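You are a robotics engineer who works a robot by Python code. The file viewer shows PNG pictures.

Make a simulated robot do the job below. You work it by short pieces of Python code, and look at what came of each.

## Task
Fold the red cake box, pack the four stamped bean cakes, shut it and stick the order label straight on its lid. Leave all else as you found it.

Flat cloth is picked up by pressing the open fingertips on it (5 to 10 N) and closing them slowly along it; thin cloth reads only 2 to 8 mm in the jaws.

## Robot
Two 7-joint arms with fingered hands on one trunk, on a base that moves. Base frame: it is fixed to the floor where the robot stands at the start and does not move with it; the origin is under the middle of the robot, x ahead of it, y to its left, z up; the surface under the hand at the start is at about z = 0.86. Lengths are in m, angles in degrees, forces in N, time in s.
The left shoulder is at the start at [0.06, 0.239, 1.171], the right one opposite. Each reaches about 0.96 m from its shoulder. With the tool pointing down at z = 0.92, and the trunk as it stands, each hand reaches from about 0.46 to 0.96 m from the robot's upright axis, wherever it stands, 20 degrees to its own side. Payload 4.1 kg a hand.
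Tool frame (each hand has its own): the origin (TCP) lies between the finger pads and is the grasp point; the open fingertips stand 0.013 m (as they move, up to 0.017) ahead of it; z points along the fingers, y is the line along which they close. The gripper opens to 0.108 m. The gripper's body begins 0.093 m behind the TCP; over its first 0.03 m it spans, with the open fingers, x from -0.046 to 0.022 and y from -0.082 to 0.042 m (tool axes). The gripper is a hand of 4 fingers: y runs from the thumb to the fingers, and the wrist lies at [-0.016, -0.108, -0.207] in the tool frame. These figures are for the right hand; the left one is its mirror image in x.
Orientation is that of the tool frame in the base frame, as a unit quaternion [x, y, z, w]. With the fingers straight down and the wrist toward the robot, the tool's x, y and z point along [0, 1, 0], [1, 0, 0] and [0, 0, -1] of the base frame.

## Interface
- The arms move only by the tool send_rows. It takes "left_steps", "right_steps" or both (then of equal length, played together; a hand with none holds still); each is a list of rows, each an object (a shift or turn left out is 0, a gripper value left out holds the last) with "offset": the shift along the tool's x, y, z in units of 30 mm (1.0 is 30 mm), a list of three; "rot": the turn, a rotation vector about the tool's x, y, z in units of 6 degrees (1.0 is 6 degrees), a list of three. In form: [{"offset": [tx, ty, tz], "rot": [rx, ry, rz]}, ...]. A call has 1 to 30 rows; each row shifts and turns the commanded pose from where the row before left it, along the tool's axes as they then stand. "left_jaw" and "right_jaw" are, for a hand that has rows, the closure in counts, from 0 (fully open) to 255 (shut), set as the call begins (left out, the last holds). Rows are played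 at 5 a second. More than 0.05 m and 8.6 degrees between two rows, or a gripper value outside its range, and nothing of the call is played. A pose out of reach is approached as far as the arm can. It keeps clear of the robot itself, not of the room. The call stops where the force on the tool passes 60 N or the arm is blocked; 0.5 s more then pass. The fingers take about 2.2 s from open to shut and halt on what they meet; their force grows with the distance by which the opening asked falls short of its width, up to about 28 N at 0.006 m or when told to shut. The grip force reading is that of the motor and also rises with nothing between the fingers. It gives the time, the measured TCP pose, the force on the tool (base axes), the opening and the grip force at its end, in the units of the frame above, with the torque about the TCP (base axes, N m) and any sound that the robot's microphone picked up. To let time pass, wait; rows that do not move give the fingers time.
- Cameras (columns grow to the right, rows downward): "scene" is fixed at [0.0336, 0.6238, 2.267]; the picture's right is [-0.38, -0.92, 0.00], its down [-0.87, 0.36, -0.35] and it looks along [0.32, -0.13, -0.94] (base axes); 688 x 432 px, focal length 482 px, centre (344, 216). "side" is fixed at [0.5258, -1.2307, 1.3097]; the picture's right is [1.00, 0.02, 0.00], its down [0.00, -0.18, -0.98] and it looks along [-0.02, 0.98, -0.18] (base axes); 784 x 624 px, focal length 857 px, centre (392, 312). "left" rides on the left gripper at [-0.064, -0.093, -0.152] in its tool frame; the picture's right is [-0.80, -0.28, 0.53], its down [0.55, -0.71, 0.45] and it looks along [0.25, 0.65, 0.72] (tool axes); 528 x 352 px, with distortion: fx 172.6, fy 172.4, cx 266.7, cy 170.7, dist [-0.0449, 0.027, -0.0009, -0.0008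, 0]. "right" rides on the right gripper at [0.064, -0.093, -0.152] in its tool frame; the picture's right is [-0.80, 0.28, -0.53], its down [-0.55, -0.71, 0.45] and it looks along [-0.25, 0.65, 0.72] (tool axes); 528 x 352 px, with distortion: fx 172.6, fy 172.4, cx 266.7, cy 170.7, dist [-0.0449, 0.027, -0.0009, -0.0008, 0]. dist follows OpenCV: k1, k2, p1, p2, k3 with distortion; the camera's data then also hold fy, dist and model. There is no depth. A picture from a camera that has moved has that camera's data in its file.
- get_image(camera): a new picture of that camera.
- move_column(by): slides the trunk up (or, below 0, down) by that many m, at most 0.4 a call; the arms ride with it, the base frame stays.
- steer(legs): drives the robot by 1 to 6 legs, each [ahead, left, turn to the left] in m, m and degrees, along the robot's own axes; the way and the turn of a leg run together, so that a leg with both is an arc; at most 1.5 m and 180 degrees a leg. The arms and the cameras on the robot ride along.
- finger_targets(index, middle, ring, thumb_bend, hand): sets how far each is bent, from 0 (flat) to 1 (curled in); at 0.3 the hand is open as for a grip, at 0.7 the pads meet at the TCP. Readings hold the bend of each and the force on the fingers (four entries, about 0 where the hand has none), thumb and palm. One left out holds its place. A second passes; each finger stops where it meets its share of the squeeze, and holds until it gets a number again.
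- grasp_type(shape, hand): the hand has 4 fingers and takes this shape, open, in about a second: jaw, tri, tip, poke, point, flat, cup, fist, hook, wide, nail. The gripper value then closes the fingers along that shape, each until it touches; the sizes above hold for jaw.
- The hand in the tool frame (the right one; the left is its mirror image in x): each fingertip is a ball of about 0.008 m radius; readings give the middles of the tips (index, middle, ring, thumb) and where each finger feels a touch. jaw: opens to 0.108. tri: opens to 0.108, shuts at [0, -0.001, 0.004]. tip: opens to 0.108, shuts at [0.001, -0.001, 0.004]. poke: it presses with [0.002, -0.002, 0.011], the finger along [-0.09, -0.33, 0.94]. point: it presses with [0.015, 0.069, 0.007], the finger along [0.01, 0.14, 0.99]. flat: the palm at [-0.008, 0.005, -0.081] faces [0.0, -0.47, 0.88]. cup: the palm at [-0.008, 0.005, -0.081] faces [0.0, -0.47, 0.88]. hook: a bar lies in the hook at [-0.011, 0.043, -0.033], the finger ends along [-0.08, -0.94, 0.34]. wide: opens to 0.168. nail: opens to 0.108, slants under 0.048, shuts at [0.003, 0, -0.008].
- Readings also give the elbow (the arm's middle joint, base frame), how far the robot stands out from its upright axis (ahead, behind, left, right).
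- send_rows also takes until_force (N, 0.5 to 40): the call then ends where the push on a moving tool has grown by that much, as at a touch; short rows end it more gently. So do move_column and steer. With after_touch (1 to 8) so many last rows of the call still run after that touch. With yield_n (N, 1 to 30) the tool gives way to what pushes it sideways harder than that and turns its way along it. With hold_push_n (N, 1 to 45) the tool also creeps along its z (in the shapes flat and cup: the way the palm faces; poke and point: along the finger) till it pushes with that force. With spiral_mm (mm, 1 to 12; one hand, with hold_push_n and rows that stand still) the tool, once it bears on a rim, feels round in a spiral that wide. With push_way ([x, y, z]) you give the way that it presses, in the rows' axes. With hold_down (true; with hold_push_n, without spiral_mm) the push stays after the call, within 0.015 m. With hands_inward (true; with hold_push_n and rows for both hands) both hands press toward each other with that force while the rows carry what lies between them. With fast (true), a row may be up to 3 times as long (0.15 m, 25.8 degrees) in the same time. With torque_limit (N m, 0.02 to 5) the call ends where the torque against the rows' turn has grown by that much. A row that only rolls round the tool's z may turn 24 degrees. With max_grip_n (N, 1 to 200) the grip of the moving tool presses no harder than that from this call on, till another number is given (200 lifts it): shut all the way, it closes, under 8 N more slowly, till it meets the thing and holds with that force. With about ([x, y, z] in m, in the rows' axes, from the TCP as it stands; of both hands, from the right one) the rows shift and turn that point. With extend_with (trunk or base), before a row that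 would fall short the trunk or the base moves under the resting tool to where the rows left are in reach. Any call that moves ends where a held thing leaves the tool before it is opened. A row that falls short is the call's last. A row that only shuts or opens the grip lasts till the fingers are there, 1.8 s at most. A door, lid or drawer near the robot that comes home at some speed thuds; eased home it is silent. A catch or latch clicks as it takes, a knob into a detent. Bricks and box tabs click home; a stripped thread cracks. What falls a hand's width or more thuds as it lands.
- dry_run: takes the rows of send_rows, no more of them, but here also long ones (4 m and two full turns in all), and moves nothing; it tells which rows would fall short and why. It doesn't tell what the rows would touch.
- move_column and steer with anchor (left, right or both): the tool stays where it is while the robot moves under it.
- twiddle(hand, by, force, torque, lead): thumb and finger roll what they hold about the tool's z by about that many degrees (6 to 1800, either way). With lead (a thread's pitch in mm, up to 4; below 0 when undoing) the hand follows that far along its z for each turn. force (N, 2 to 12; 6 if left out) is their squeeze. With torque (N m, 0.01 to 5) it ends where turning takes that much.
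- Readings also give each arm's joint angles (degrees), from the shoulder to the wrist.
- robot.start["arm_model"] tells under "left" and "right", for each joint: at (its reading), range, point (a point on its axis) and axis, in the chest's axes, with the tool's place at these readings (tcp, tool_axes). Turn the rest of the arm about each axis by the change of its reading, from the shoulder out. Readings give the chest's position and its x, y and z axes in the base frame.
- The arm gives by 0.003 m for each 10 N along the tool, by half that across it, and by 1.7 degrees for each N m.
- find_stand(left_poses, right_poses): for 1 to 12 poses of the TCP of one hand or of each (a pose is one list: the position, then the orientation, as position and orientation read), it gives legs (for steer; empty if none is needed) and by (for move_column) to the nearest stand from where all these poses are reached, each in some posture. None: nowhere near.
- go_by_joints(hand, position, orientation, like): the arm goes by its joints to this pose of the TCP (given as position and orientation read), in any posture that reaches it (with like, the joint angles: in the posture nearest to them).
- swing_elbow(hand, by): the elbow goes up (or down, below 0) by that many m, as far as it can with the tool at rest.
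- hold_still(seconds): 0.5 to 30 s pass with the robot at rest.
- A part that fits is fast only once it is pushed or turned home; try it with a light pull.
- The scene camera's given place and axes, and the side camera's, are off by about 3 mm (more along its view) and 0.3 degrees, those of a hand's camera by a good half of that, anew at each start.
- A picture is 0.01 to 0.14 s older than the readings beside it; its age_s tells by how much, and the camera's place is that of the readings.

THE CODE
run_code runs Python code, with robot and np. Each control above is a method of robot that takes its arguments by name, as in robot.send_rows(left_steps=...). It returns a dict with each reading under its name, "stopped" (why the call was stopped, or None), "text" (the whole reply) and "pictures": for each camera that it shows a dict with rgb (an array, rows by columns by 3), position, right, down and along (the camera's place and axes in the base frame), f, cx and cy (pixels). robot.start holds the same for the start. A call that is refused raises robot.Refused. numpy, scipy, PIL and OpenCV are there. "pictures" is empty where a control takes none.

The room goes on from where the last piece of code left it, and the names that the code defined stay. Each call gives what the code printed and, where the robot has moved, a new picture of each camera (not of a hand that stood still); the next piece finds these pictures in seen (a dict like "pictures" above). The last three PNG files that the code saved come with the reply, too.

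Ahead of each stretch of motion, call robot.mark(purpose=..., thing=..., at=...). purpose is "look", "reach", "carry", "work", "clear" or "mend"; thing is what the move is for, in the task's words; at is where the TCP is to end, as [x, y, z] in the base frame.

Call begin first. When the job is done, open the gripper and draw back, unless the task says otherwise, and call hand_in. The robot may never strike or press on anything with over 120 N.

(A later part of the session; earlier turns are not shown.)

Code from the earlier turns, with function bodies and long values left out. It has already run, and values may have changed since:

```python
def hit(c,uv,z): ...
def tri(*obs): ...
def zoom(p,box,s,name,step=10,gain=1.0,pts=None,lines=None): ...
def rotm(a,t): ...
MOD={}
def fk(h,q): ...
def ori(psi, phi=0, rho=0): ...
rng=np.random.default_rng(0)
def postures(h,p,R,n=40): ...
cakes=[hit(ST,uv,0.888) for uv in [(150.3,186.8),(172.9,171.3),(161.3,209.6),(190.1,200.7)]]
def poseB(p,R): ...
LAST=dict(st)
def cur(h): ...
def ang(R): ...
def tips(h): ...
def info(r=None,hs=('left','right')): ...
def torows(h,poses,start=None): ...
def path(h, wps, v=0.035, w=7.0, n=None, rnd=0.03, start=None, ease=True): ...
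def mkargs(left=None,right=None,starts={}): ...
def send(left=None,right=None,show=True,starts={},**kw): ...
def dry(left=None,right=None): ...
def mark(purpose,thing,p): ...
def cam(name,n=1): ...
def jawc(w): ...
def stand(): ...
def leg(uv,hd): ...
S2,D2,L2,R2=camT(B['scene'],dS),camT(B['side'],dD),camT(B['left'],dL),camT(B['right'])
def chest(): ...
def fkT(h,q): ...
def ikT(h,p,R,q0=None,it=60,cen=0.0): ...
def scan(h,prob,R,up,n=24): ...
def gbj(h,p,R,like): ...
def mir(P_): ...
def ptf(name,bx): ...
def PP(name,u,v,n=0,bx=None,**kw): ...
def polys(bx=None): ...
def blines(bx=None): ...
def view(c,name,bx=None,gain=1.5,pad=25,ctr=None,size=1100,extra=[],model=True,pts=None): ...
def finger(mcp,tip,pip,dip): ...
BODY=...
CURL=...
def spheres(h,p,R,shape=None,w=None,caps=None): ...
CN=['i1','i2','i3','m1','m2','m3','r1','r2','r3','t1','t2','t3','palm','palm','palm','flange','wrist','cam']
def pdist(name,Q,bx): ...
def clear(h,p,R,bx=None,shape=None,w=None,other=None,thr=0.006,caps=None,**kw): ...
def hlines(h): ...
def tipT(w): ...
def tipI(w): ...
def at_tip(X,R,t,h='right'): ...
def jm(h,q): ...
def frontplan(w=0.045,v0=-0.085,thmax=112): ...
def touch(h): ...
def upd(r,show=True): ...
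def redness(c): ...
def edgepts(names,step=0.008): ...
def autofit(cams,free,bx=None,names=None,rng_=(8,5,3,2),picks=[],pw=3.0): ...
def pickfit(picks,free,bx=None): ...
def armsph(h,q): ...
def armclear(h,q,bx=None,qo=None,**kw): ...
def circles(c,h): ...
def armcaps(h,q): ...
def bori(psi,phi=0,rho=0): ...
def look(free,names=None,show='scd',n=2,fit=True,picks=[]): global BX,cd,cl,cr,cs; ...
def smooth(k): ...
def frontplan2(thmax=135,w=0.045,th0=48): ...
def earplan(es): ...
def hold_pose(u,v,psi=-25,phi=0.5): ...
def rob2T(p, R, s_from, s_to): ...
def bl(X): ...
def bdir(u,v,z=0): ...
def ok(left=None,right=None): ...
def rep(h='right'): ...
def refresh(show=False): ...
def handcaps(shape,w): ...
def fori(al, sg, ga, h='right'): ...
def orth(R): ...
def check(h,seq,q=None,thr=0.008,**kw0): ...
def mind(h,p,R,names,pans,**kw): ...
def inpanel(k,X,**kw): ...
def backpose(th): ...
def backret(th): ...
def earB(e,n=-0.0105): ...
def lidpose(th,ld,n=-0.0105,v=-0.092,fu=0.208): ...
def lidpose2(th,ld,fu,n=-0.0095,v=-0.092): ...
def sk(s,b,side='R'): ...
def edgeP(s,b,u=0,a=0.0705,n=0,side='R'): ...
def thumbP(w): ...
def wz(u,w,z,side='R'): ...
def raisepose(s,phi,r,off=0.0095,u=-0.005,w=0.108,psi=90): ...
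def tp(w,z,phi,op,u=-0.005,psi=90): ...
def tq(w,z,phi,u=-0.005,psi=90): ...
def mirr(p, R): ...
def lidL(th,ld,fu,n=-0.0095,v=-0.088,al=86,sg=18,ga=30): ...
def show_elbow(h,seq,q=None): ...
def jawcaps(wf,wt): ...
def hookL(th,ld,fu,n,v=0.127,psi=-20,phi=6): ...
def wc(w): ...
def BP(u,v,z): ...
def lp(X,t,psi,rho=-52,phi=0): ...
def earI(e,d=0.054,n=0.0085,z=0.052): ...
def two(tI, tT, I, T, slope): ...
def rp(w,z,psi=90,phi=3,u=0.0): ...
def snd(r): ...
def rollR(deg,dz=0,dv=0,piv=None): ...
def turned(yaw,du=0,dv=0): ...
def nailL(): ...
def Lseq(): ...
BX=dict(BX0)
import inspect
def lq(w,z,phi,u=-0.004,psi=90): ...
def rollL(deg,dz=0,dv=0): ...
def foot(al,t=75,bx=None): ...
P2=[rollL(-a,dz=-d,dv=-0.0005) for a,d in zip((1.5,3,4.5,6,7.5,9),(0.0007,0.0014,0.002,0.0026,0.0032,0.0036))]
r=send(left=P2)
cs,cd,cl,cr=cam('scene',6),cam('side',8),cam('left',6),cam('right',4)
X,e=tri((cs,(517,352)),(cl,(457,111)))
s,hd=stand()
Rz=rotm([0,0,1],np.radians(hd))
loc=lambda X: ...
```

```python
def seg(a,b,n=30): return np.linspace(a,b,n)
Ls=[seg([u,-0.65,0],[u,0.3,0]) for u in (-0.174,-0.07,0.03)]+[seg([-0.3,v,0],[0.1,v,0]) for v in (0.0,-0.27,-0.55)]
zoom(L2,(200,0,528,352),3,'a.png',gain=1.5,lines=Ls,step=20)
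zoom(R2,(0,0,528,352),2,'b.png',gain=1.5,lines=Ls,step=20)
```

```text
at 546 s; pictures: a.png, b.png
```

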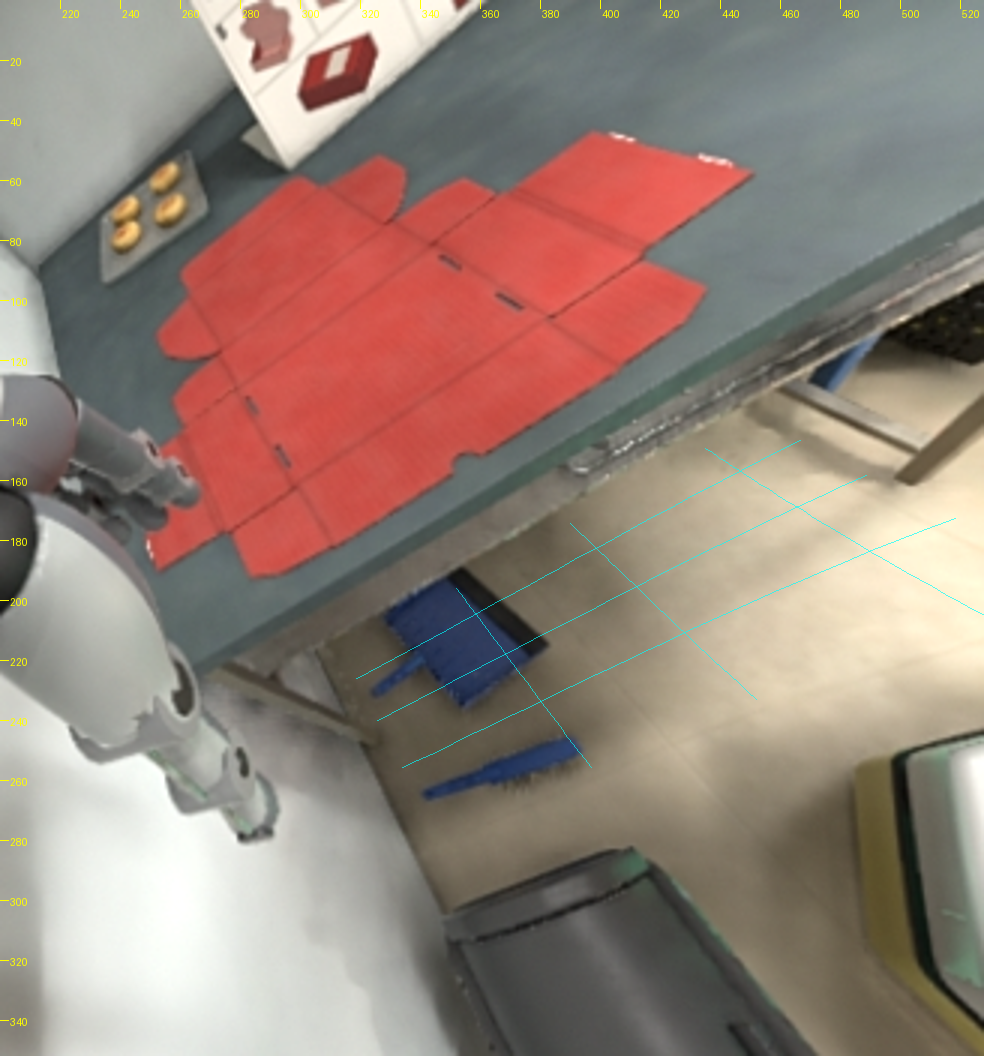

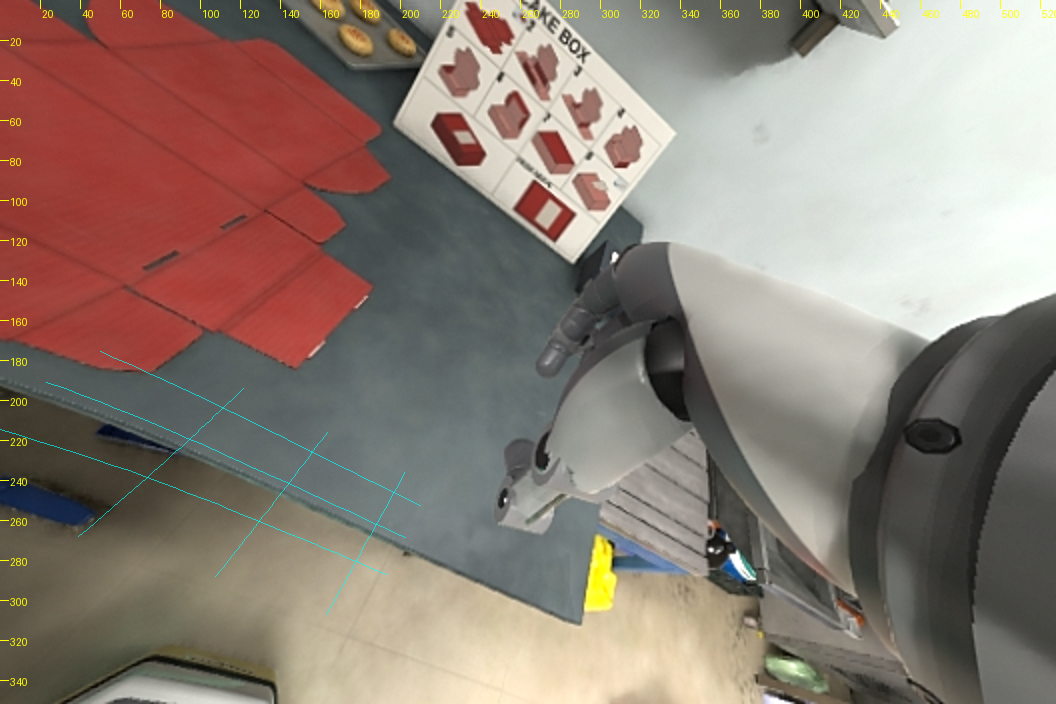

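```python
print(CN)
for nm,px,z in [('pan corner',(383,215),0.005),('pan corner2',(353,188),0.01),('pan back',(355,236),0.02),('brush tip',(393,249),0.03),('brush tip',(393,252),0.0),('leg foot',(500,160),0.0),('leg foot',(505,161),0.0),('bin',(410,284),0.0),('bin',(410,284),0.5)]:
    print(nm,hit(L2,px,z).round(3))
print('R2 brush',hit(R2,(47,259),0.02).round(3),'pan',hit(R2,(49,215),0.02).round(3))
print(cakes)
c,Rc=chest(); print(c,Rc.round(3))
```

```text
['i1', 'i2', 'i3', 'm1', 'm2', 'm3', 'r1', 'r2', 'r3', 't1', 't2', 't3', 'palm', 'palm', 'palm', 'flange', 'wrist', 'cam']
pan corner [-0.093 -0.077  0.005]
pan corner2 [ 0.143 -0.035  0.01 ]
pan back [-0.129  0.128  0.02 ]
brush tip [-0.268 -0.003  0.03 ]
brush tip [-0.277  0.004  0.   ]
leg foot [-0.097 -0.666  0.   ]
leg foot [-0.109 -0.671  0.   ]
bin [-0.42   0.032  0.   ]
bin [-0.397  0.053  0.5  ]
R2 brush [-0.266  0.003  0.02 ] pan [-0.124  0.144  0.02 ]
[array([0.6413, 0.1182, 0.888 ]), array([0.634 , 0.0348, 0.888 ]), array([0.5553, 0.1404, 0.888 ]), array([0.5159, 0.0589, 0.888 ])]
[-0.5539 -0.357   1.2637] [[ 0.988 -0.155  0.002]
 [ 0.155  0.988  0.001]
 [-0.002 -0.     1.   ]]
at 546 s; pictures: none, as the robot has not moved
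```

```python
_chest0=chest
HYP=[None]
def chest():
    if HYP[0] is None: return _chest0()
    u,v,hd,z=HYP[0]; return np.array([u,v,z]),rotm([0,0,1],np.radians(hd))
# which sign of rho leans the left hand toward its index side (-x)?
R_=ori(0,0,18); print('z axis',R_[:,2].round(2),'x axis',R_[:,0].round(2))
def best(h,p,R,n=12):
    c,Rc=chest(); out=[]
    for i in range(n):
        lo,hi=MOD[h]['rng'].T; q0=lo+(hi-lo)*rng.uniform(0.2,0.8,7)
        q,e,pts=ikT(h,p,R,q0,it=50,cen=0.3)
        out.append((e>1e-3,e if e>1e-3 else -np.minimum(q-lo,hi-q).min(),q,pts,e))
    out.sort(key=lambda a:a[:2]); return out[0][2:]
for st in [(-0.31,-0.355,-40,1.17),(-0.31,-0.355,-40,1.22),(-0.31,-0.355,-40,1.26)]:
    HYP[0]=st; print(st)
    for ck in cakes[:2]:
        for psi in (0,-25,-50):
            for rho,phi in ((18,3),(25,5)):
                R_=ori(psi,phi,rho*np.sign(-ori(0,0,18)[2,0]*-1)); p=np.array([ck[0],ck[1],0.877])
                q,pts,e=best('left',p,R_,4); print('  ',ck[:2],psi,rho,'e %.3f'%e,q.round(0),pts[3].round(2),'xz %.2f'%R_[2,0])
HYP[0]=None
```

```text
z axis [ 0.    0.31 -0.95] x axis [0.   0.95 0.31]
(-0.31, -0.355, -40, 1.17)
   [0.6413 0.1182] 0 18 e 0.000 [ 26.  91. -61.  55.  77. -28.  27.] [0.2  0.02 1.17] xz 0.31
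   [0.6413 0.1182] 0 25 e 0.000 [  8.  84. -27.  58.  51. -39.  29.] [0.18 0.04 1.12] xz 0.42
   [0.6413 0.1182] -25 18 e 0.000 [ 13.  83. -17.  44.  95. -39. -35.] [0.19 0.03 1.13] xz 0.31
   [0.6413 0.1182] -25 25 e 0.000 [  1.  77.   1.  55.  71. -38. -25.] [0.16 0.05 1.09] xz 0.42
   [0.6413 0.1182] -50 18 e 0.027 [ 29.  76.   6.  18.  90. -64. -86.] [ 0.23 -0.03  1.13] xz 0.31
   [0.6413 0.1182] -50 25 e 0.004 [ 26.  75.  13.  21.  88. -59. -90.] [ 0.22 -0.02  1.11] xz 0.42
   [0.634  0.0348] 0 18 e 0.000 [  7.  79. -14.  67.  47. -51.  31.] [0.18 0.03 1.1 ] xz 0.31
   [0.634  0.0348] 0 25 e 0.000 [ 43.  37.  67.  57. -25. -61. -34.] [ 0.24 -0.21  0.99] xz 0.42
   [0.634  0.0348] -25 18 e 0.000 [  6.  67.  15.  64.  55. -55. -18.] [0.17 0.02 1.04] xz 0.31
   [0.634  0.0348] -25 25 e 0.000 [  2.  91. -29.  72.  61. -23.  16.] [0.16 0.06 1.16] xz 0.42
   [0.634  0.0348] -50 18 e 0.000 [ 13.  83. -13.  48. 109. -48. -63.] [0.19 0.03 1.13] xz 0.31
   [0.634  0.0348] -50 25 e 0.000 [  5.  67.  23.  59.  74. -56. -60.] [0.16 0.02 1.04] xz 0.42
(-0.31, -0.355, -40, 1.22)
   [0.6413 0.1182] 0 18 e 0.000 [ 38.  88. -88.  51.  84. -18.  32.] [ 0.22 -0.01  1.21] xz 0.31
   [0.6413 0.1182] 0 25 e 0.000 [ 29.  88. -76.  55.  55. -21.  51.] [0.2  0.01 1.2 ] xz 0.42
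   [0.6413 0.1182] -25 18 e 0.000 [ 21.  80. -32.  35. 108. -34. -45.] [0.21 0.   1.16] xz 0.31
   [0.6413 0.1182] -25 25 e 0.000 [  8.  82. -28.  51.  89. -23. -25.] [0.18 0.04 1.16] xz 0.42
   [0.6413 0.1182] -50 18 e 0.034 [ 22.  72.  10.  23.  90. -61. -85.] [ 0.21 -0.02  1.14] xz 0.31
   [0.6413 0.1182] -50 25 e 0.017 [ 16.  71.  15.  30.  91. -55. -86.] [ 0.2  -0.    1.12] xz 0.42
   [0.634  0.0348] 0 18 e 0.000 [ 30.  90. -71.  66.  55. -29.  56.] [0.2  0.01 1.22] xz 0.31
   [0.634  0.0348] 0 25 e 0.000 [  8.  69.  -9.  64.  29. -52.  30.] [0.17 0.01 1.08] xz 0.42
   [0.634  0.0348] -25 18 e 0.000 [  6.  66.  10.  60.  56. -48. -19.] [0.16 0.01 1.07] xz 0.31
   [0.634  0.0348] -25 25 e 0.000 [  4.  61.  14.  65.  43. -47. -17.] [0.15 0.01 1.05] xz 0.42
   [0.634  0.0348] -50 18 e 0.000 [ 14.  74.  -3.  42.  98. -51. -67.] [0.2  0.01 1.13] xz 0.31
   [0.634  0.0348] -50 25 e 0.000 [ 22.  52.  50.  51.  44. -70. -78.] [ 0.2  -0.07  1.03] xz 0.42
(-0.31, -0.355, -40, 1.26)
   [0.6413 0.1182] 0 18 e 0.000 [ 28.  81. -68.  43.  79. -21.  26.] [ 0.21 -0.01  1.2 ] xz 0.31
   [0.6413 0.1182] 0 25 e 0.000 [ 29.  83. -79.  48.  53. -18.  54.] [ 0.21 -0.    1.21] xz 0.42
   [0.6413 0.1182] -25 18 e 0.002 [ 26.  70.  -7.  21.  87. -40. -56.] [ 0.22 -0.04  1.16] xz 0.31
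   [0.6413 0.1182] -25 25 e 0.000 [ 11.  65.  10.  41.  63. -37. -41.] [ 0.18 -0.    1.11] xz 0.42
   [0.6413 0.1182] -50 18 e 0.044 [ 24.  70.  11.  18.  90. -59. -90.] [ 0.22 -0.03  1.17] xz 0.31
   [0.6413 0.1182] -50 25 e 0.027 [ 13.  68.  16.  32.  90. -51. -87.] [ 0.19 -0.    1.14] xz 0.42
   [0.634  0.0348] 0 18 e 0.000 [ 18.  81. -50.  60.  49. -33.  49.] [0.2  0.01 1.2 ] xz 0.31
   [0.634  0.0348] 0 25 e 0.000 [ 12.  76. -35.  61.  34. -41.  47.] [0.18 0.01 1.16] xz 0.42
   [0.634  0.0348] -25 18 e 0.000 [ 18.  84. -50.  59.  86. -18.  -3.] [0.19 0.02 1.22] xz 0.31
   [0.634  0.0348] -25 25 e 0.000 [ 22.  42.  48.  57.  20. -57. -49.] [ 0.18 -0.11  1.03] xz 0.42
   [0.634  0.0348] -50 18 e 0.000 [ 25.  61.  31.  30.  62. -62. -79.] [ 0.22 -0.06  1.13] xz 0.31
   [0.634  0.0348] -50 25 e 0.000 [  7.  68.   6.  49.  89. -43. -69.] [0.17 0.01 1.13] xz 0.42
at 546 s; pictures: none, as the robot has not moved
```

```python
BXnow=dict(BX)
def tricaps(w):
    a=w/2+0.008; k=(0.062-a)/0.054
    F=finger((0.013,0.030,-0.088),(0.009,a,0.004),(0.011,0.047-0.014*k,-0.039+0.004*k),(0.010,0.055-0.036*k,-0.012+0.003*k))
    F+=finger((-0.012,0.034,-0.086),(-0.010,a,0.004),(-0.011,0.068-0.028*k,-0.042+0.008*k),(-0.010,0.068-0.047*k,-0.012+0.003*k))+CURL[3:]
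    F+=[((-0.005,-0.028,-0.10),(-0.005,-0.042+0.018*k,-0.052),0.014),((-0.005,-0.042+0.018*k,-0.052),(-0.005,-0.053+0.033*k,-0.017),0.010),((-0.005,-0.053+0.033*k,-0.017),(-0.007+0.008*k,-a,0.002),0.008)]
    return F+BODY
print(CURL,BODY)
far=(np.array([-0.5,-1.2,1.0]),np.eye(3))
for st,bxp in [((-0.315,-0.355,-35,1.24),(0.2,-0.35,-10))]:
    HYP[0]=st; BX.update(u=bxp[0],v=bxp[1],yaw=bxp[2]); print(st,bxp)
    for (u,v) in [(0.038,0.04),(0.038,-0.04),(-0.026,0.04),(-0.026,-0.04)]:
        for psi in (-90,-70,-45):
            for rho in (10,18):
                R_=bori(psi,2,rho); p=BP(u,v,0.017)
                q,pts,e=best('left',p,R_,4); q2,e2,_=ikT('left',p+[0,0,0.085],R_,q)
                print('  ',(u,v),psi,rho,'e %.3f %.3f'%(e,e2),q.round(0),q2[3].round(0),pts[3].round(2),clear('left',p,R_,caps=tricaps(0.072),thr=0.012,other=far).split('|')[0])
HYP[0]=None; BX=dict(BXnow)
```

```text
[((-0.012, 0.034, -0.086), (-0.011, 0.036, -0.031), 0.01), ((-0.011, 0.036, -0.031), (-0.01, 0.004, -0.033), 0.009), ((-0.01, 0.004, -0.033), (-0.01, -0.004, -0.051), 0.008), ((-0.035, 0.03, -0.088), (-0.031, 0.029, -0.034), 0.01), ((-0.031, 0.029, -0.034), (-0.029, -0.002, -0.039), 0.009), ((-0.029, -0.002, -0.039), (-0.027, -0.008, -0.06), 0.008)] [((0.01, -0.052, -0.122), (0.01, 0.028, -0.09), 0.016), ((-0.013, -0.052, -0.122), (-0.013, 0.028, -0.09), 0.016), ((-0.036, -0.052, -0.122), (-0.036, 0.028, -0.09), 0.016), ((-0.016, -0.108, -0.207), (-0.016, -0.066, -0.151), 0.038), ((-0.016, -0.108, -0.207), (-0.016, -0.115, -0.216), 0.047), ((0.064, -0.093, -0.152), (0.03, -0.1, -0.17), 0.022)]
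(-0.315, -0.355, -35, 1.24) (0.2, -0.35, -10)
   (0.038, 0.04) -90 10 e 0.000 0.000 [ 35.  95. -77. 115. -52.  15. 100.] 120.0 [0.16 0.06 1.27] i3-base 4, m3-base 7, t3-base 5, r1-back 8, r2-back 9, flange-lid 8, palm-lid 5, r1-lid 12, flange-wL 7, palm-wL 10, wrist-wL 8, i3-table 7, 
   (0.038, 0.04) -90 18 e 0.000 0.000 [ 17.  95. -62. 134.  27. -14.  12.] 142.0 [0.14 0.08 1.26] i3-base 3, m3-base 9, t3-base 6, i3-table 5, 
   (0.038, 0.04) -70 10 e 0.000 0.000 [  -8.   39.   16.  119. -117.   78.  138.] 124.0 [-0.    0.02  0.95] i3-base 4, m3-base 7, t3-base 5, m1-back 10, m2-back 6, m3-back 6, r1-back 0, r2-back 1, palm-lid -2, r1-lid 4, r2-lid 12, i3-table 7, 
   (0.038, 0.04) -70 18 e 0.000 0.000 [ -11.   37.   16.  124. -124.   75.  136.] 129.0 [-0.02  0.02  0.94] i3-base 3, m3-base 9, t3-base 6, m2-back 8, m3-back 6, r1-back 6, r2-back 7, palm-lid 10, r1-lid 10, i3-table 5, 
   (0.038, 0.04) -45 10 e 0.000 0.000 [  29.   91.  -55.  131. -145.   44. -129.] 135.0 [0.17 0.06 1.25] i3-base 4, m3-base 7, t3-base 5, i2-back 9, i3-back 5, m1-back -10, m2-back -10, m3-back -9, r1-back -4, r2-back -3, m1-lid -2, m2-lid 5, palm-lid -7, r1-lid -2, r2-lid 9, i3-table 7, 
   (0.038, 0.04) -45 18 e 0.000 0.000 [  18.   84.  -40.  135. -150.   58. -135.] 139.0 [0.16 0.06 1.2 ] i3-base 3, m3-base 9, t3-base 6, i2-back 10, i3-back 5, m1-back -6, m2-back -9, m3-back -8, r1-back 0, r2-back 1, m1-lid 2, m2-lid 6, palm-lid 3, r1-lid 4, r2-lid 9, i3-table 5, 
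   (0.038, -0.04) -90 10 e 0.000 0.000 [ 52.  87. -94. 132.  33. -18.  21.] 140.0 [0.2  0.01 1.26] i3-base 4, m3-base 7, t3-base 5, r1-back 8, r2-back 9, flange-lid 7, palm-lid 5, r1-lid 12, wrist-lid 3, flange-flap 11, wrist-flap 3, wrist-wL 12, m1-eBR 7, m2-eBR 8, m1-sR 11, m2-sR 12, m1-tR 9, m2-tR 10, m1-iR 4, m2-iR 5, m3-iR 11, i3-table 7, 
   (0.038, -0.04) -90 18 e 0.000 0.000 [  82.   82. -114.  123. -144.   13. -155.] 125.0 [ 0.23 -0.05  1.32] i3-base 3, m3-base 9, t3-base 6, m1-eBR 7, m2-eBR 8, m1-sR 11, m2-sR 12, m1-tR 9, m2-tR 10, m1-iR 4, m2-iR 5, m3-iR 11, i3-table 5, 
   (0.038, -0.04) -70 10 e 0.000 0.000 [ 21.  79. -58. 136.  25. -41.  34.] 144.0 [0.17 0.04 1.16] i3-base 4, m3-base 7, t3-base 5, m1-back 10, m2-back 6, m3-back 6, r1-back 0, r2-back 1, palm-lid -2, r1-lid 4, r2-lid 12, m1-eBR 12, m1-iR 8, m2-iR 9, i3-table 7, 
   (0.038, -0.04) -70 18 e 0.000 0.000 [ 27.  80. -69. 137.   8. -45.  43.] 144.0 [0.18 0.03 1.17] i3-base 3, m3-base 9, t3-base 6, m2-back 8, m3-back 6, r1-back 6, r2-back 7, palm-lid 10, r1-lid 10, m1-eBR 10, m2-eBR 11, m1-tR 10, m2-tR 12, m1-iR 6, m2-iR 7, i3-table 5, 
   (0.038, -0.04) -45 10 e 0.000 0.002 [ -1.  29. -17. 139.  14. -88.  10.] 144.0 [-0.   -0.07  0.9 ] i3-base 4, m3-base 7, t3-base 5, i2-back 9, i3-back 5, m1-back -10, m2-back -10, m3-back -9, r1-back -4, r2-back -3, m1-lid -2, m2-lid 5, palm-lid -7, r1-lid -2, r2-lid 9, i3-table 7, 
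   (0.038, -0.04) -45 18 e 0.000 0.000 [  36.   73.  -53.  134. -152.   71. -131.] 138.0 [ 0.21 -0.02  1.16] i3-base 3, m3-base 9, t3-base 6, i2-back 10, i3-back 5, m1-back -6, m2-back -9, m3-back -8, r1-back 0, r2-back 1, m1-lid 2, m2-lid 6, palm-lid 3, r1-lid 4, r2-lid 9, i3-table 5, 
   (-0.026, 0.04) -90 10 e 0.000 0.000 [ 12.  95. -52. 122. -78.  17. 123.] 129.0 [0.13 0.09 1.26] i3-base 4, m3-base 7, t3-base 5, i3-table 7, 
   (-0.026, 0.04) -90 18 e 0.000 0.000 [-11.  90. -37. 142.  24. -23.   8.] 144.0 [0.09 0.12 1.22] i3-base 3, m3-base 9, t3-base 6, i1-front 10, i3-table 5, 
   (-0.026, 0.04) -70 10 e 0.000 0.000 [  31.   97.  -64.  133. -138.   24. -154.] 137.0 [0.15 0.07 1.29] i3-base 4, m3-base 7, t3-base 5, i3-table 7, 
   (-0.026, 0.04) -70 18 e 0.000 0.000 [  11.   93.  -41.  138. -148.   35. -153.] 143.0 [0.13 0.09 1.25] i3-base 3, m3-base 9, t3-base 6, i3-table 5, 
   (-0.026, 0.04) -45 10 e 0.000 0.001 [ -13.   11.   29.  139. -143.   94.  146.] 144.0 [-0.13 -0.09  0.87] i3-base 4, m3-base 7, t3-base 5, t1-front 8, t2-front 12, i3-table 7, 
   (-0.026, 0.04) -45 18 e 0.003 0.055 [  77.   82. -147.  144.  -26.  -66.  104.] 144.0 [ 0.23 -0.03  1.3 ] i3-base 3, m3-base 9, t3-base 6, t1-front 3, t2-front 7, i3-table 5, 
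   (-0.026, -0.04) -90 10 e 0.000 0.000 [  -3.   51.   -5.  123. -110.   68.  139.] 129.0 [0.06 0.03 1.  ] i3-base 4, m3-base 7, t3-base 5, m1-eFR 7, m2-eFR 8, m1-sR 11, m2-sR 12, m1-tR 9, m2-tR 10, m1-iR 4, m2-iR 5, m3-iR 11, i3-table 7, 
   (-0.026, -0.04) -90 18 e 0.000 0.000 [ 29.  85. -77. 142.   6. -31.  31.] 144.0 [0.17 0.05 1.21] i3-base 3, m3-base 9, t3-base 6, i1-front 10, m1-eFR 7, m2-eFR 8, m1-sR 11, m2-sR 12, m1-tR 9, m2-tR 10, m1-iR 4, m2-iR 5, m3-iR 11, i3-table 5, 
   (-0.026, -0.04) -70 10 e 0.000 0.011 [ 32.  84. -81. 143.   3. -42.  55.] 144.0 [0.18 0.04 1.2 ] i3-base 4, m3-base 7, t3-base 5, m1-eFR 12, m1-iR 8, m2-iR 9, i3-table 7, 
   (-0.026, -0.04) -70 18 e 0.000 0.025 [ 40.  82. -93. 144. -10. -50.  60.] 144.0 [0.19 0.02 1.2 ] i3-base 3, m3-base 9, t3-base 6, m1-eFR 10, m2-eFR 11, m1-tR 10, m2-tR 12, m1-iR 6, m2-iR 7, i3-table 5, 
   (-0.026, -0.04) -45 10 e 0.000 0.010 [  -8.    5.   18.  141. -158.   97.  150.] 144.0 [-0.12 -0.15  0.86] i3-base 4, m3-base 7, t3-base 5, t1-front 8, t2-front 12, i3-table 7, 
   (-0.026, -0.04) -45 18 e 0.000 0.031 [-10.  -7. -12. 144. -12. -93. -27.] 144.0 [-0.18 -0.22  0.86] i3-base 3, m3-base 9, t3-base 6, t1-front 3, t2-front 7, i3-table 5,
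at 546 s; pictures: none, as the robot has not moved
```

```python
q=np.array(LAST['left_joint angles'],float)
tab=[]
for a in range(2,145,1):
    q[3]=a; _,_,pts,_=fk('left',q); tab.append((a,np.linalg.norm(pts[5]-pts[1])))
tab=np.array(tab); print(tab[[0,10,18,28,38,48,58,123,128,133,138,142]].round(3).tolist())
WR=np.array([0.016,-0.108,-0.207])
def dsw(st,p,R):
    sh=np.array([st[0],st[1],st[3]])+rotm([0,0,1],np.radians(st[2]))@[0.06,0.239,0.005]
    return np.linalg.norm(p+R@WR-sh)
for bxp in [(0.2,-0.35,-10),(0.225,-0.36,-10),(0.24,-0.36,-5),(0.225,-0.38,-15),(0.24,-0.38,-10)]:
    BX.update(u=bxp[0],v=bxp[1],yaw=bxp[2])
    for st in [(-0.32,-0.35,-35,1.24),(-0.32,-0.35,-35,1.27),(-0.33,-0.35,-30,1.22),(-0.32,-0.35,-45,1.27)]:
        dn=min(dsw(st,BP(u,v,z),bori(-92,2,rho)) for (u,v,rho) in [(0.038,0.04,17),(0.038,-0.04,17),(-0.026,0.04,12),(-0.026,-0.04,12)] for z in (0.017,0.08))
        df=min(dsw(st,np.array([0.641,0.118,0.877]),ori(psi,3,20)) for psi in range(-40,20,5))
        print(bxp,st,'near %.3f far %.3f'%(dn,df))
BX=dict(BXnow)
```

```text
[[2.0, 0.718], [12.0, 0.726], [20.0, 0.728], [30.0, 0.725], [40.0, 0.717], [50.0, 0.704], [60.0, 0.685], [125.0, 0.448], [130.0, 0.422], [135.0, 0.396], [140.0, 0.369], [144.0, 0.347]]
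(0.2, -0.35, -10) (-0.32, -0.35, -35, 1.24) near 0.325 far 0.724
(0.2, -0.35, -10) (-0.32, -0.35, -35, 1.27) near 0.336 far 0.732
(0.2, -0.35, -10) (-0.33, -0.35, -30, 1.22) near 0.347 far 0.737
(0.2, -0.35, -10) (-0.32, -0.35, -45, 1.27) near 0.307 far 0.723
(0.225, -0.36, -10) (-0.32, -0.35, -35, 1.24) near 0.351 far 0.724
(0.225, -0.36, -10) (-0.32, -0.35, -35, 1.27) near 0.361 far 0.732
(0.225, -0.36, -10) (-0.33, -0.35, -30, 1.22) near 0.373 far 0.737
(0.225, -0.36, -10) (-0.32, -0.35, -45, 1.27) near 0.331 far 0.723
(0.24, -0.36, -5) (-0.32, -0.35, -35, 1.24) near 0.354 far 0.724
(0.24, -0.36, -5) (-0.32, -0.35, -35, 1.27) near 0.364 far 0.732
(0.24, -0.36, -5) (-0.33, -0.35, -30, 1.22) near 0.374 far 0.737
(0.24, -0.36, -5) (-0.32, -0.35, -45, 1.27) near 0.339 far 0.723
(0.225, -0.38, -15) (-0.32, -0.35, -35, 1.24) near 0.362 far 0.724
(0.225, -0.38, -15) (-0.32, -0.35, -35, 1.27) near 0.372 far 0.732
(0.225, -0.38, -15) (-0.33, -0.35, -30, 1.22) near 0.385 far 0.737
(0.225, -0.38, -15) (-0.32, -0.35, -45, 1.27) near 0.341 far 0.723
(0.24, -0.38, -10) (-0.32, -0.35, -35, 1.24) near 0.368 far 0.724
(0.24, -0.38, -10) (-0.32, -0.35, -35, 1.27) near 0.378 far 0.732
(0.24, -0.38, -10) (-0.33, -0.35, -30, 1.22) near 0.389 far 0.737
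(0.24, -0.38, -10) (-0.32, -0.35, -45, 1.27) near 0.348 far 0.723
at 546 s; pictures: none, as the robot has not moved
```

```python
SL=[(0.037,0.04,25,6),(0.037,-0.036,25,6),(-0.027,0.04,4,2),(-0.027,-0.036,4,2)]
for bxp in [(0.225,-0.36,-10),(0.24,-0.37,-8),(0.25,-0.38,-8)]:
    BX.update(u=bxp[0],v=bxp[1],yaw=bxp[2])
    for st in [(-0.32,-0.35,-35,1.264),(-0.315,-0.35,-32,1.264),(-0.31,-0.35,-30,1.264),(-0.31,-0.35,-30,1.22)]:
        dn=[min(dsw(st,BP(u,v,z),bori(-95,phi,rho)) for z in (0.017,0.08)) for (u,v,rho,phi) in SL]
        df=[min((dsw(st,np.array([*ck[:2],0.877]),ori(psi,phi,rho)),psi) for psi in range(-60,30,5)) for ck,(u,v,rho,phi) in zip(cakes,SL)]
        print(bxp,st,np.round(dn,3),[(round(a,3),b) for a,b in df])
BX.update(u=0.24,v=-0.37,yaw=-8); HYP[0]=(-0.315,-0.35,-32,1.264)
for (u,v,rho,phi) in SL:
    R_=bori(-93,phi,rho); p=BP(u,v,0.017); print(clear('left',p,R_,caps=tricaps(0.072),thr=0.012,other=far).split('|')[0])
print(PP('wL',0.29,0.172).round(3),PP('wR',0.29,-0.172).round(3),BP(0.0765,-0.119,0).round(3))
HYP[0]=None; BX=dict(BXnow)
zoom(cs,(335,65,415,130),12,'a.png',gain=1.3,step=5); zoom(cd,(545,355,665,440),8,'b.png',gain=1.6); zoom(cs,(120,145,225,250),9,'c.png',gain=1.4)
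```

```text
(0.225, -0.36, -10) (-0.32, -0.35, -35, 1.264) [0.397 0.391 0.391 0.389] [(np.float64(0.719), -5), (np.float64(0.686), -10), (np.float64(0.675), 25), (np.float64(0.61), 20)]
(0.225, -0.36, -10) (-0.315, -0.35, -32, 1.264) [0.401 0.397 0.395 0.395] [(np.float64(0.719), -5), (np.float64(0.687), -10), (np.float64(0.675), 25), (np.float64(0.61), 20)]
(0.225, -0.36, -10) (-0.31, -0.35, -30, 1.264) [0.402 0.399 0.397 0.397] [(np.float64(0.718), -5), (np.float64(0.687), -15), (np.float64(0.673), 25), (np.float64(0.609), 20)]
(0.225, -0.36, -10) (-0.31, -0.35, -30, 1.22) [0.388 0.385 0.385 0.386] [(np.float64(0.706), -5), (np.float64(0.675), -15), (np.float64(0.662), 25), (np.float64(0.597), 20)]
(0.24, -0.37, -8) (-0.32, -0.35, -35, 1.264) [0.406 0.404 0.401 0.403] [(np.float64(0.719), -5), (np.float64(0.686), -10), (np.float64(0.675), 25), (np.float64(0.61), 20)]
(0.24, -0.37, -8) (-0.315, -0.35, -32, 1.264) [0.409 0.409 0.405 0.409] [(np.float64(0.719), -5), (np.float64(0.687), -10), (np.float64(0.675), 25), (np.float64(0.61), 20)]
(0.24, -0.37, -8) (-0.31, -0.35, -30, 1.264) [0.411 0.412 0.407 0.411] [(np.float64(0.718), -5), (np.float64(0.687), -15), (np.float64(0.673), 25), (np.float64(0.609), 20)]
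(0.24, -0.37, -8) (-0.31, -0.35, -30, 1.22) [0.397 0.398 0.395 0.4  ] [(np.float64(0.706), -5), (np.float64(0.675), -15), (np.float64(0.662), 25), (np.float64(0.597), 20)]
(0.25, -0.38, -8) (-0.32, -0.35, -35, 1.264) [0.415 0.415 0.411 0.415] [(np.float64(0.719), -5), (np.float64(0.686), -10), (np.float64(0.675), 25), (np.float64(0.61), 20)]
(0.25, -0.38, -8) (-0.315, -0.35, -32, 1.264) [0.419 0.421 0.415 0.421] [(np.float64(0.719), -5), (np.float64(0.687), -10), (np.float64(0.675), 25), (np.float64(0.61), 20)]
(0.25, -0.38, -8) (-0.31, -0.35, -30, 1.264) [0.421 0.423 0.417 0.423] [(np.float64(0.718), -5), (np.float64(0.687), -15), (np.float64(0.673), 25), (np.float64(0.609), 20)]
(0.25, -0.38, -8) (-0.31, -0.35, -30, 1.22) [0.408 0.41  0.406 0.413] [(np.float64(0.706), -5), (np.float64(0.675), -15), (np.float64(0.662), 25), (np.float64(0.597), 20)]
i3-base 5, t3-base 4, t3-table 6, 
i3-base 5, t3-base 4, m1-iR 11, t3-table 6, 
i3-base 5, m3-base 6, t3-base 5, t3-table 7, 
i3-base 5, m3-base 6, t3-base 5, m1-eFR 11, m2-eFR 12, m1-iR 7, m2-iR 8, t3-table 7, 
[ 0.334 -0.209  1.074] [ 0.257 -0.539  1.071] [ 0.299 -0.498  0.862]
at 546 s; pictures: a.png, b.png, c.png
```

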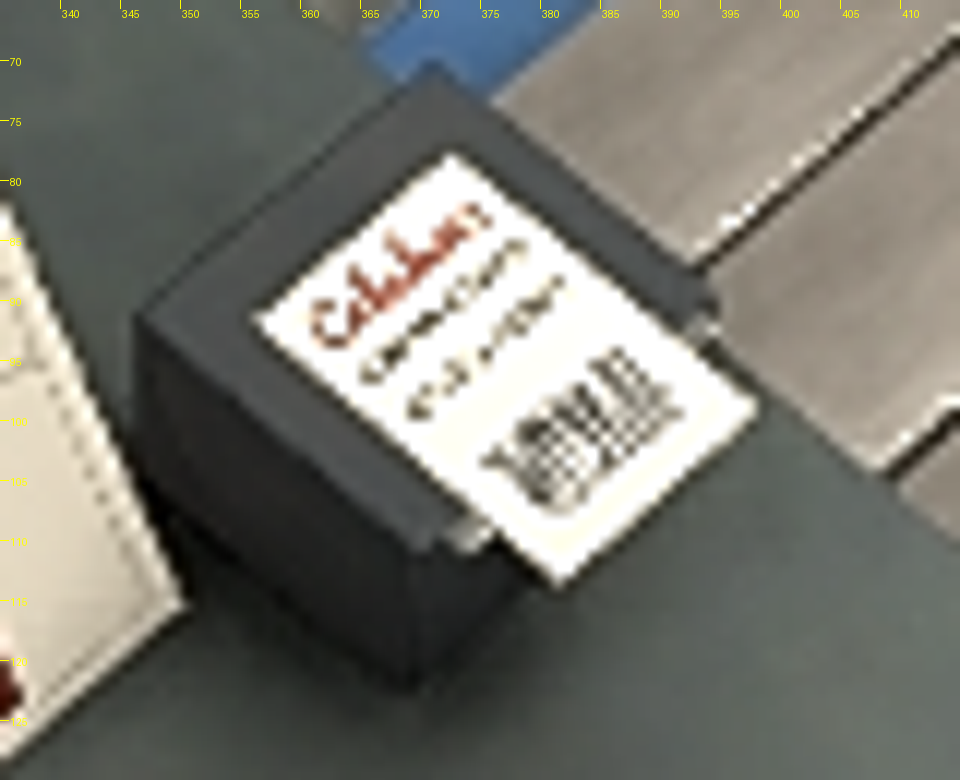

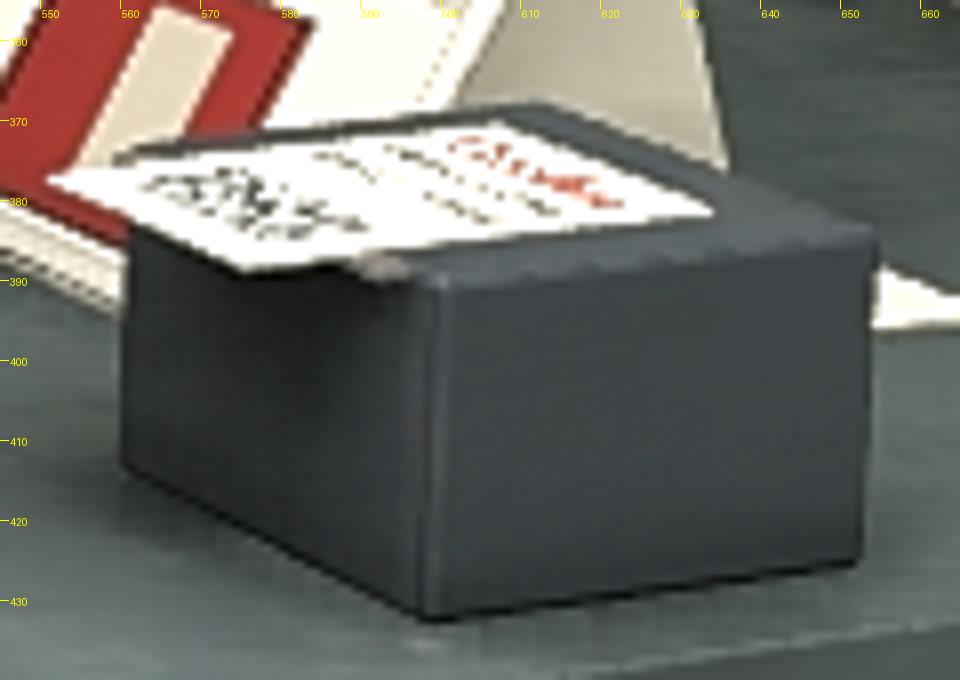

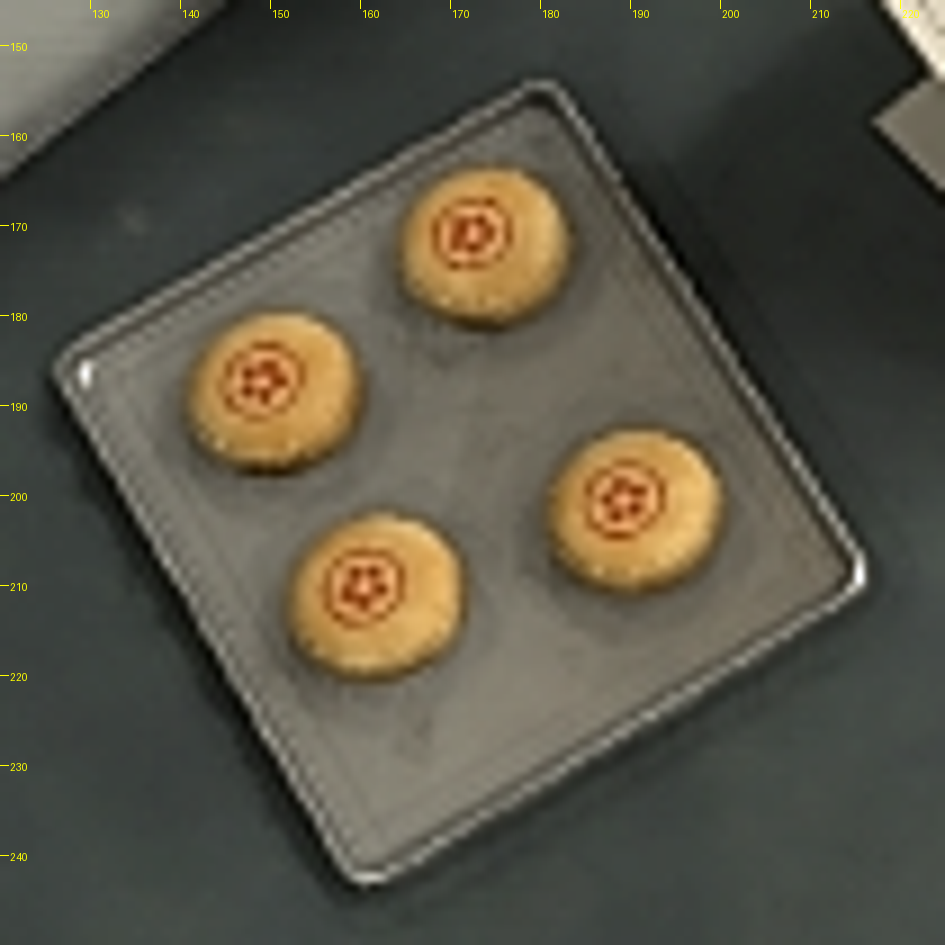

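```python
LB=[]
for a,b in [((356.0,91.25),(607.5,370.1)),((372.7,77.7),(634.6,381.4)),((398.3,98.75),(575.4,389.1)),((381.5,114.0),(550.6,377.25))]:
    X,e=tri((cs,a),(cd,b)); LB.append(X); print(X.round(4),np.round(e,4))
LB=np.array(LB); print(np.linalg.norm(LB[1]-LB[0]),np.linalg.norm(LB[2]-LB[1]),np.linalg.norm(LB[3]-LB[2]),np.linalg.norm(LB[0]-LB[3]))
d=(LB[0]+LB[1]-LB[2]-LB[3]); print('heading',np.degrees(np.arctan2(d[1],d[0])))
for a,b in [((346,90.8),(612,367.8)),((371,70),(654.5,383.5)),((395,89.5),(599.5,390.5)),((370,111),(560.5,374))]:
    X,e=tri((cs,a),(cd,b)); print('disp',X.round(4),np.round(e,4))
for px in [(180,153.8),(216,208),(160.5,243),(126,186)]: print('tray',hit(cs,px,0.872).round(3))
for px in [(149.2,187.2),(172.4,170.8),(160.5,210.2),(189.3,200.4)]: print('stamp',hit(cs,px,0.888).round(4))
for px in [(150.4,188.6),(173.8,172.2),(161.9,211.2),(190.6,201.6)]: print('cake',hit(cs,px,0.874).round(4))
```

```text
[ 0.411  -0.5642  0.9361] [0.0003 0.0003]
[ 0.4102 -0.6416  0.9349] [0.0001 0.0001]
[ 0.2947 -0.642   0.9335] [0.0006 0.0006]
[ 0.295  -0.5631  0.9332] [0.0008 0.0008]
0.07738948744383455 0.11551128512603846 0.07898405790070961 0.11595731798481901
heading -0.16527839257219992
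disp [ 0.436  -0.5433  0.9334] [0.0009 0.0009]
disp [ 0.4362 -0.6604  0.9335] [0.0002 0.0002]
disp [ 0.3274 -0.6612  0.9327] [0. 0.]
disp [ 0.3278 -0.5446  0.9321] [0.0007 0.0007]
tray [ 0.678 -0.021  0.872]
tray [0.448 0.016 0.872]
tray [0.479 0.209 0.872]
tray [0.708 0.171 0.872]
stamp [0.6426 0.1215 0.888 ]
stamp [0.6365 0.0348 0.888 ]
stamp [0.5555 0.1434 0.888 ]
stamp [0.5185 0.0601 0.888 ]
cake [0.6449 0.1218 0.874 ]
cake [0.6381 0.0339 0.874 ]
cake [0.5577 0.1426 0.874 ]
cake [0.52   0.0592 0.874 ]
at 546 s; pictures: none, as the robot has not moved
```

```python
BX=autofit([cs,cd,cl,cr],['u','v','yaw','lid'],names=['base','front','back','lid','flap','sR','sL'])
S1=(np.array([-0.315,-0.35]),-8.0); S0=stand()
tgt,Rt=rob2T([0.225,-0.36,0],rotm([0,0,1],np.radians(-8)),S0,S1)
print(tgt,np.degrees(np.arctan2(Rt[1,0],Rt[0,0])))
c0=np.array([BX['u'],BX['v'],0]); dyaw=np.degrees(np.arctan2(Rt[1,0],Rt[0,0]))-BX['yaw']
def rigid(h,f,dz,extra=np.zeros(3)):
    p,R=cur(h); Q=rotm([0,0,1],np.radians(dyaw*f)); return (c0+(tgt-c0)*f+Q@(p-c0)+[0,0,dz]+extra,Q@R)
fs=[0,0,0.05,0.17,0.35,0.55,0.75,0.9,0.98,1]; zs=[0.003,0.009,0.014,0.017,0.018,0.018,0.018,0.018,0.018,0.018]
PL=[rigid('left',f,z+0.0045,bdir(0,-0.001,0)) for f,z in zip(fs,zs)]; PR=[rigid('right',f,z+0.001) for f,z in zip(fs,zs)]
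print(ok(left=PL,right=PR),leg(*S1))
for h,P_ in (('left',PL),('right',PR)):
    q,e,pts=ikT(h,*P_[-1]); print(h,q.round(0),pts[3].round(2))
```

```text
{'u': 0.0174, 'v': -0.2833, 'yaw': 10.3, 'lid': 11.4} n 490 med 0.83
[-0.0368 -0.2081  0.    ] 9.169999999999998
True [0.24170313504783006, 0.005521277728509866, -17.169999999999998]
left [ 36.  50. -40. 117.  81. -77. -32.] [-0.34  0.18  1.09]
right [  90.   45. -120.   96.  -34.   21.  105.] [-0.06 -0.67  1.32]
at 546 s; pictures: scene, side
```

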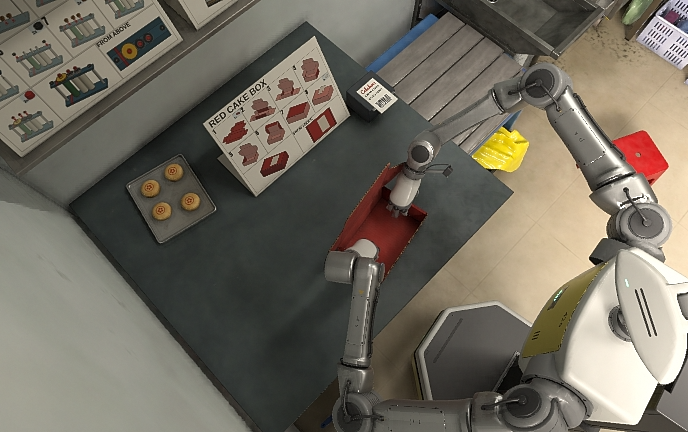

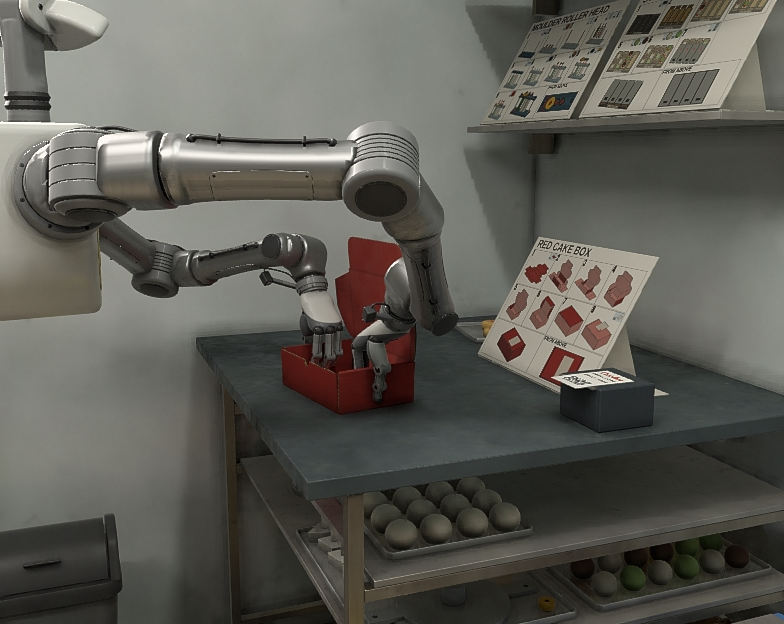

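```python
mark('carry','cake box',[0.24,-0.25,0.89])
r=send(left=PL,right=PR); snd(r)
Fl=np.linalg.norm(LAST['left_force'] if 'left_force' in LAST else [0]); 
if r['stopped'] is None:
    r=upd(robot.steer(legs=[leg(*S1)])); print(stand()); snd(r)
BX.update(u=0.225,v=-0.36,yaw=-8,z=0.8616+0.017)
cs,cd,cl,cr=cam('scene',2),cam('side',2),cam('left',2),cam('right',2)
b=autofit([cs,cd,cl,cr],['u','v','yaw','z'],names=['base','front','back','lid','flap','sR','sL'],rng_=(12,8,5,3,2))
view(cd,'c.png',bx=b)
```

```text
t 548.1 stopped: None
  > left joints allow a turn about the tool's z of: [180.0, -140.0]
  > right joints allow a turn about the tool's z of: [160.0, -360.0]
l p [-0.0644 -0.1006  0.9051] ang [-81.9  -5.9  -0.8] F [ 0.3 -2.3 -0.3] w 0.0078 ff [5.0, 4.2, 5.3, 0.0, 12.7, 0.0] q [ 36  51 -40 118  81 -77 -32] elb [-0.34  0.18  1.08]
r p [-0.0241 -0.318   0.9015] ang [103.   -3.    0.2] F [1.  1.1 0.2] w 0.0087 ff [7.9, 0.0, 5.2, 0.0, 11.3, 0.1] q [  90   45 -121   96  -33   21  105] elb [-0.06 -0.67  1.32]
[] None None
t 550.1 stopped: None
l p [ 0.2343 -0.2557  0.9042] ang [-99.3  -5.9  -1. ] F [-0.8 -2.5 -0.7] w 0.0078 ff [5.1, 4.2, 5.4, 0.0, 12.5, 0.0] q [ 36  51 -40 118  80 -77 -31] elb [0.05 0.1  1.08]
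r p [ 0.2089 -0.4737  0.9022] ang [85.6 -3.   0.3] F [1.5 1.5 0.4] w 0.0087 ff [7.9, 0.1, 5.2, 0.1, 11.1, 0.1] q [  91   45 -121   97  -33   21  105] elb [ 0.07 -0.8   1.32]
(array([-0.3139, -0.3504]), np.float64(-8.73))
[] None None
{'u': 0.2296, 'v': -0.3653, 'yaw': -7.6, 'z': 0.8746} n 468 med 0.48
c.png box (384, 204, 555, 430) scale 5.0
at 550 s; pictures: scene, right, left, side, c.png
```

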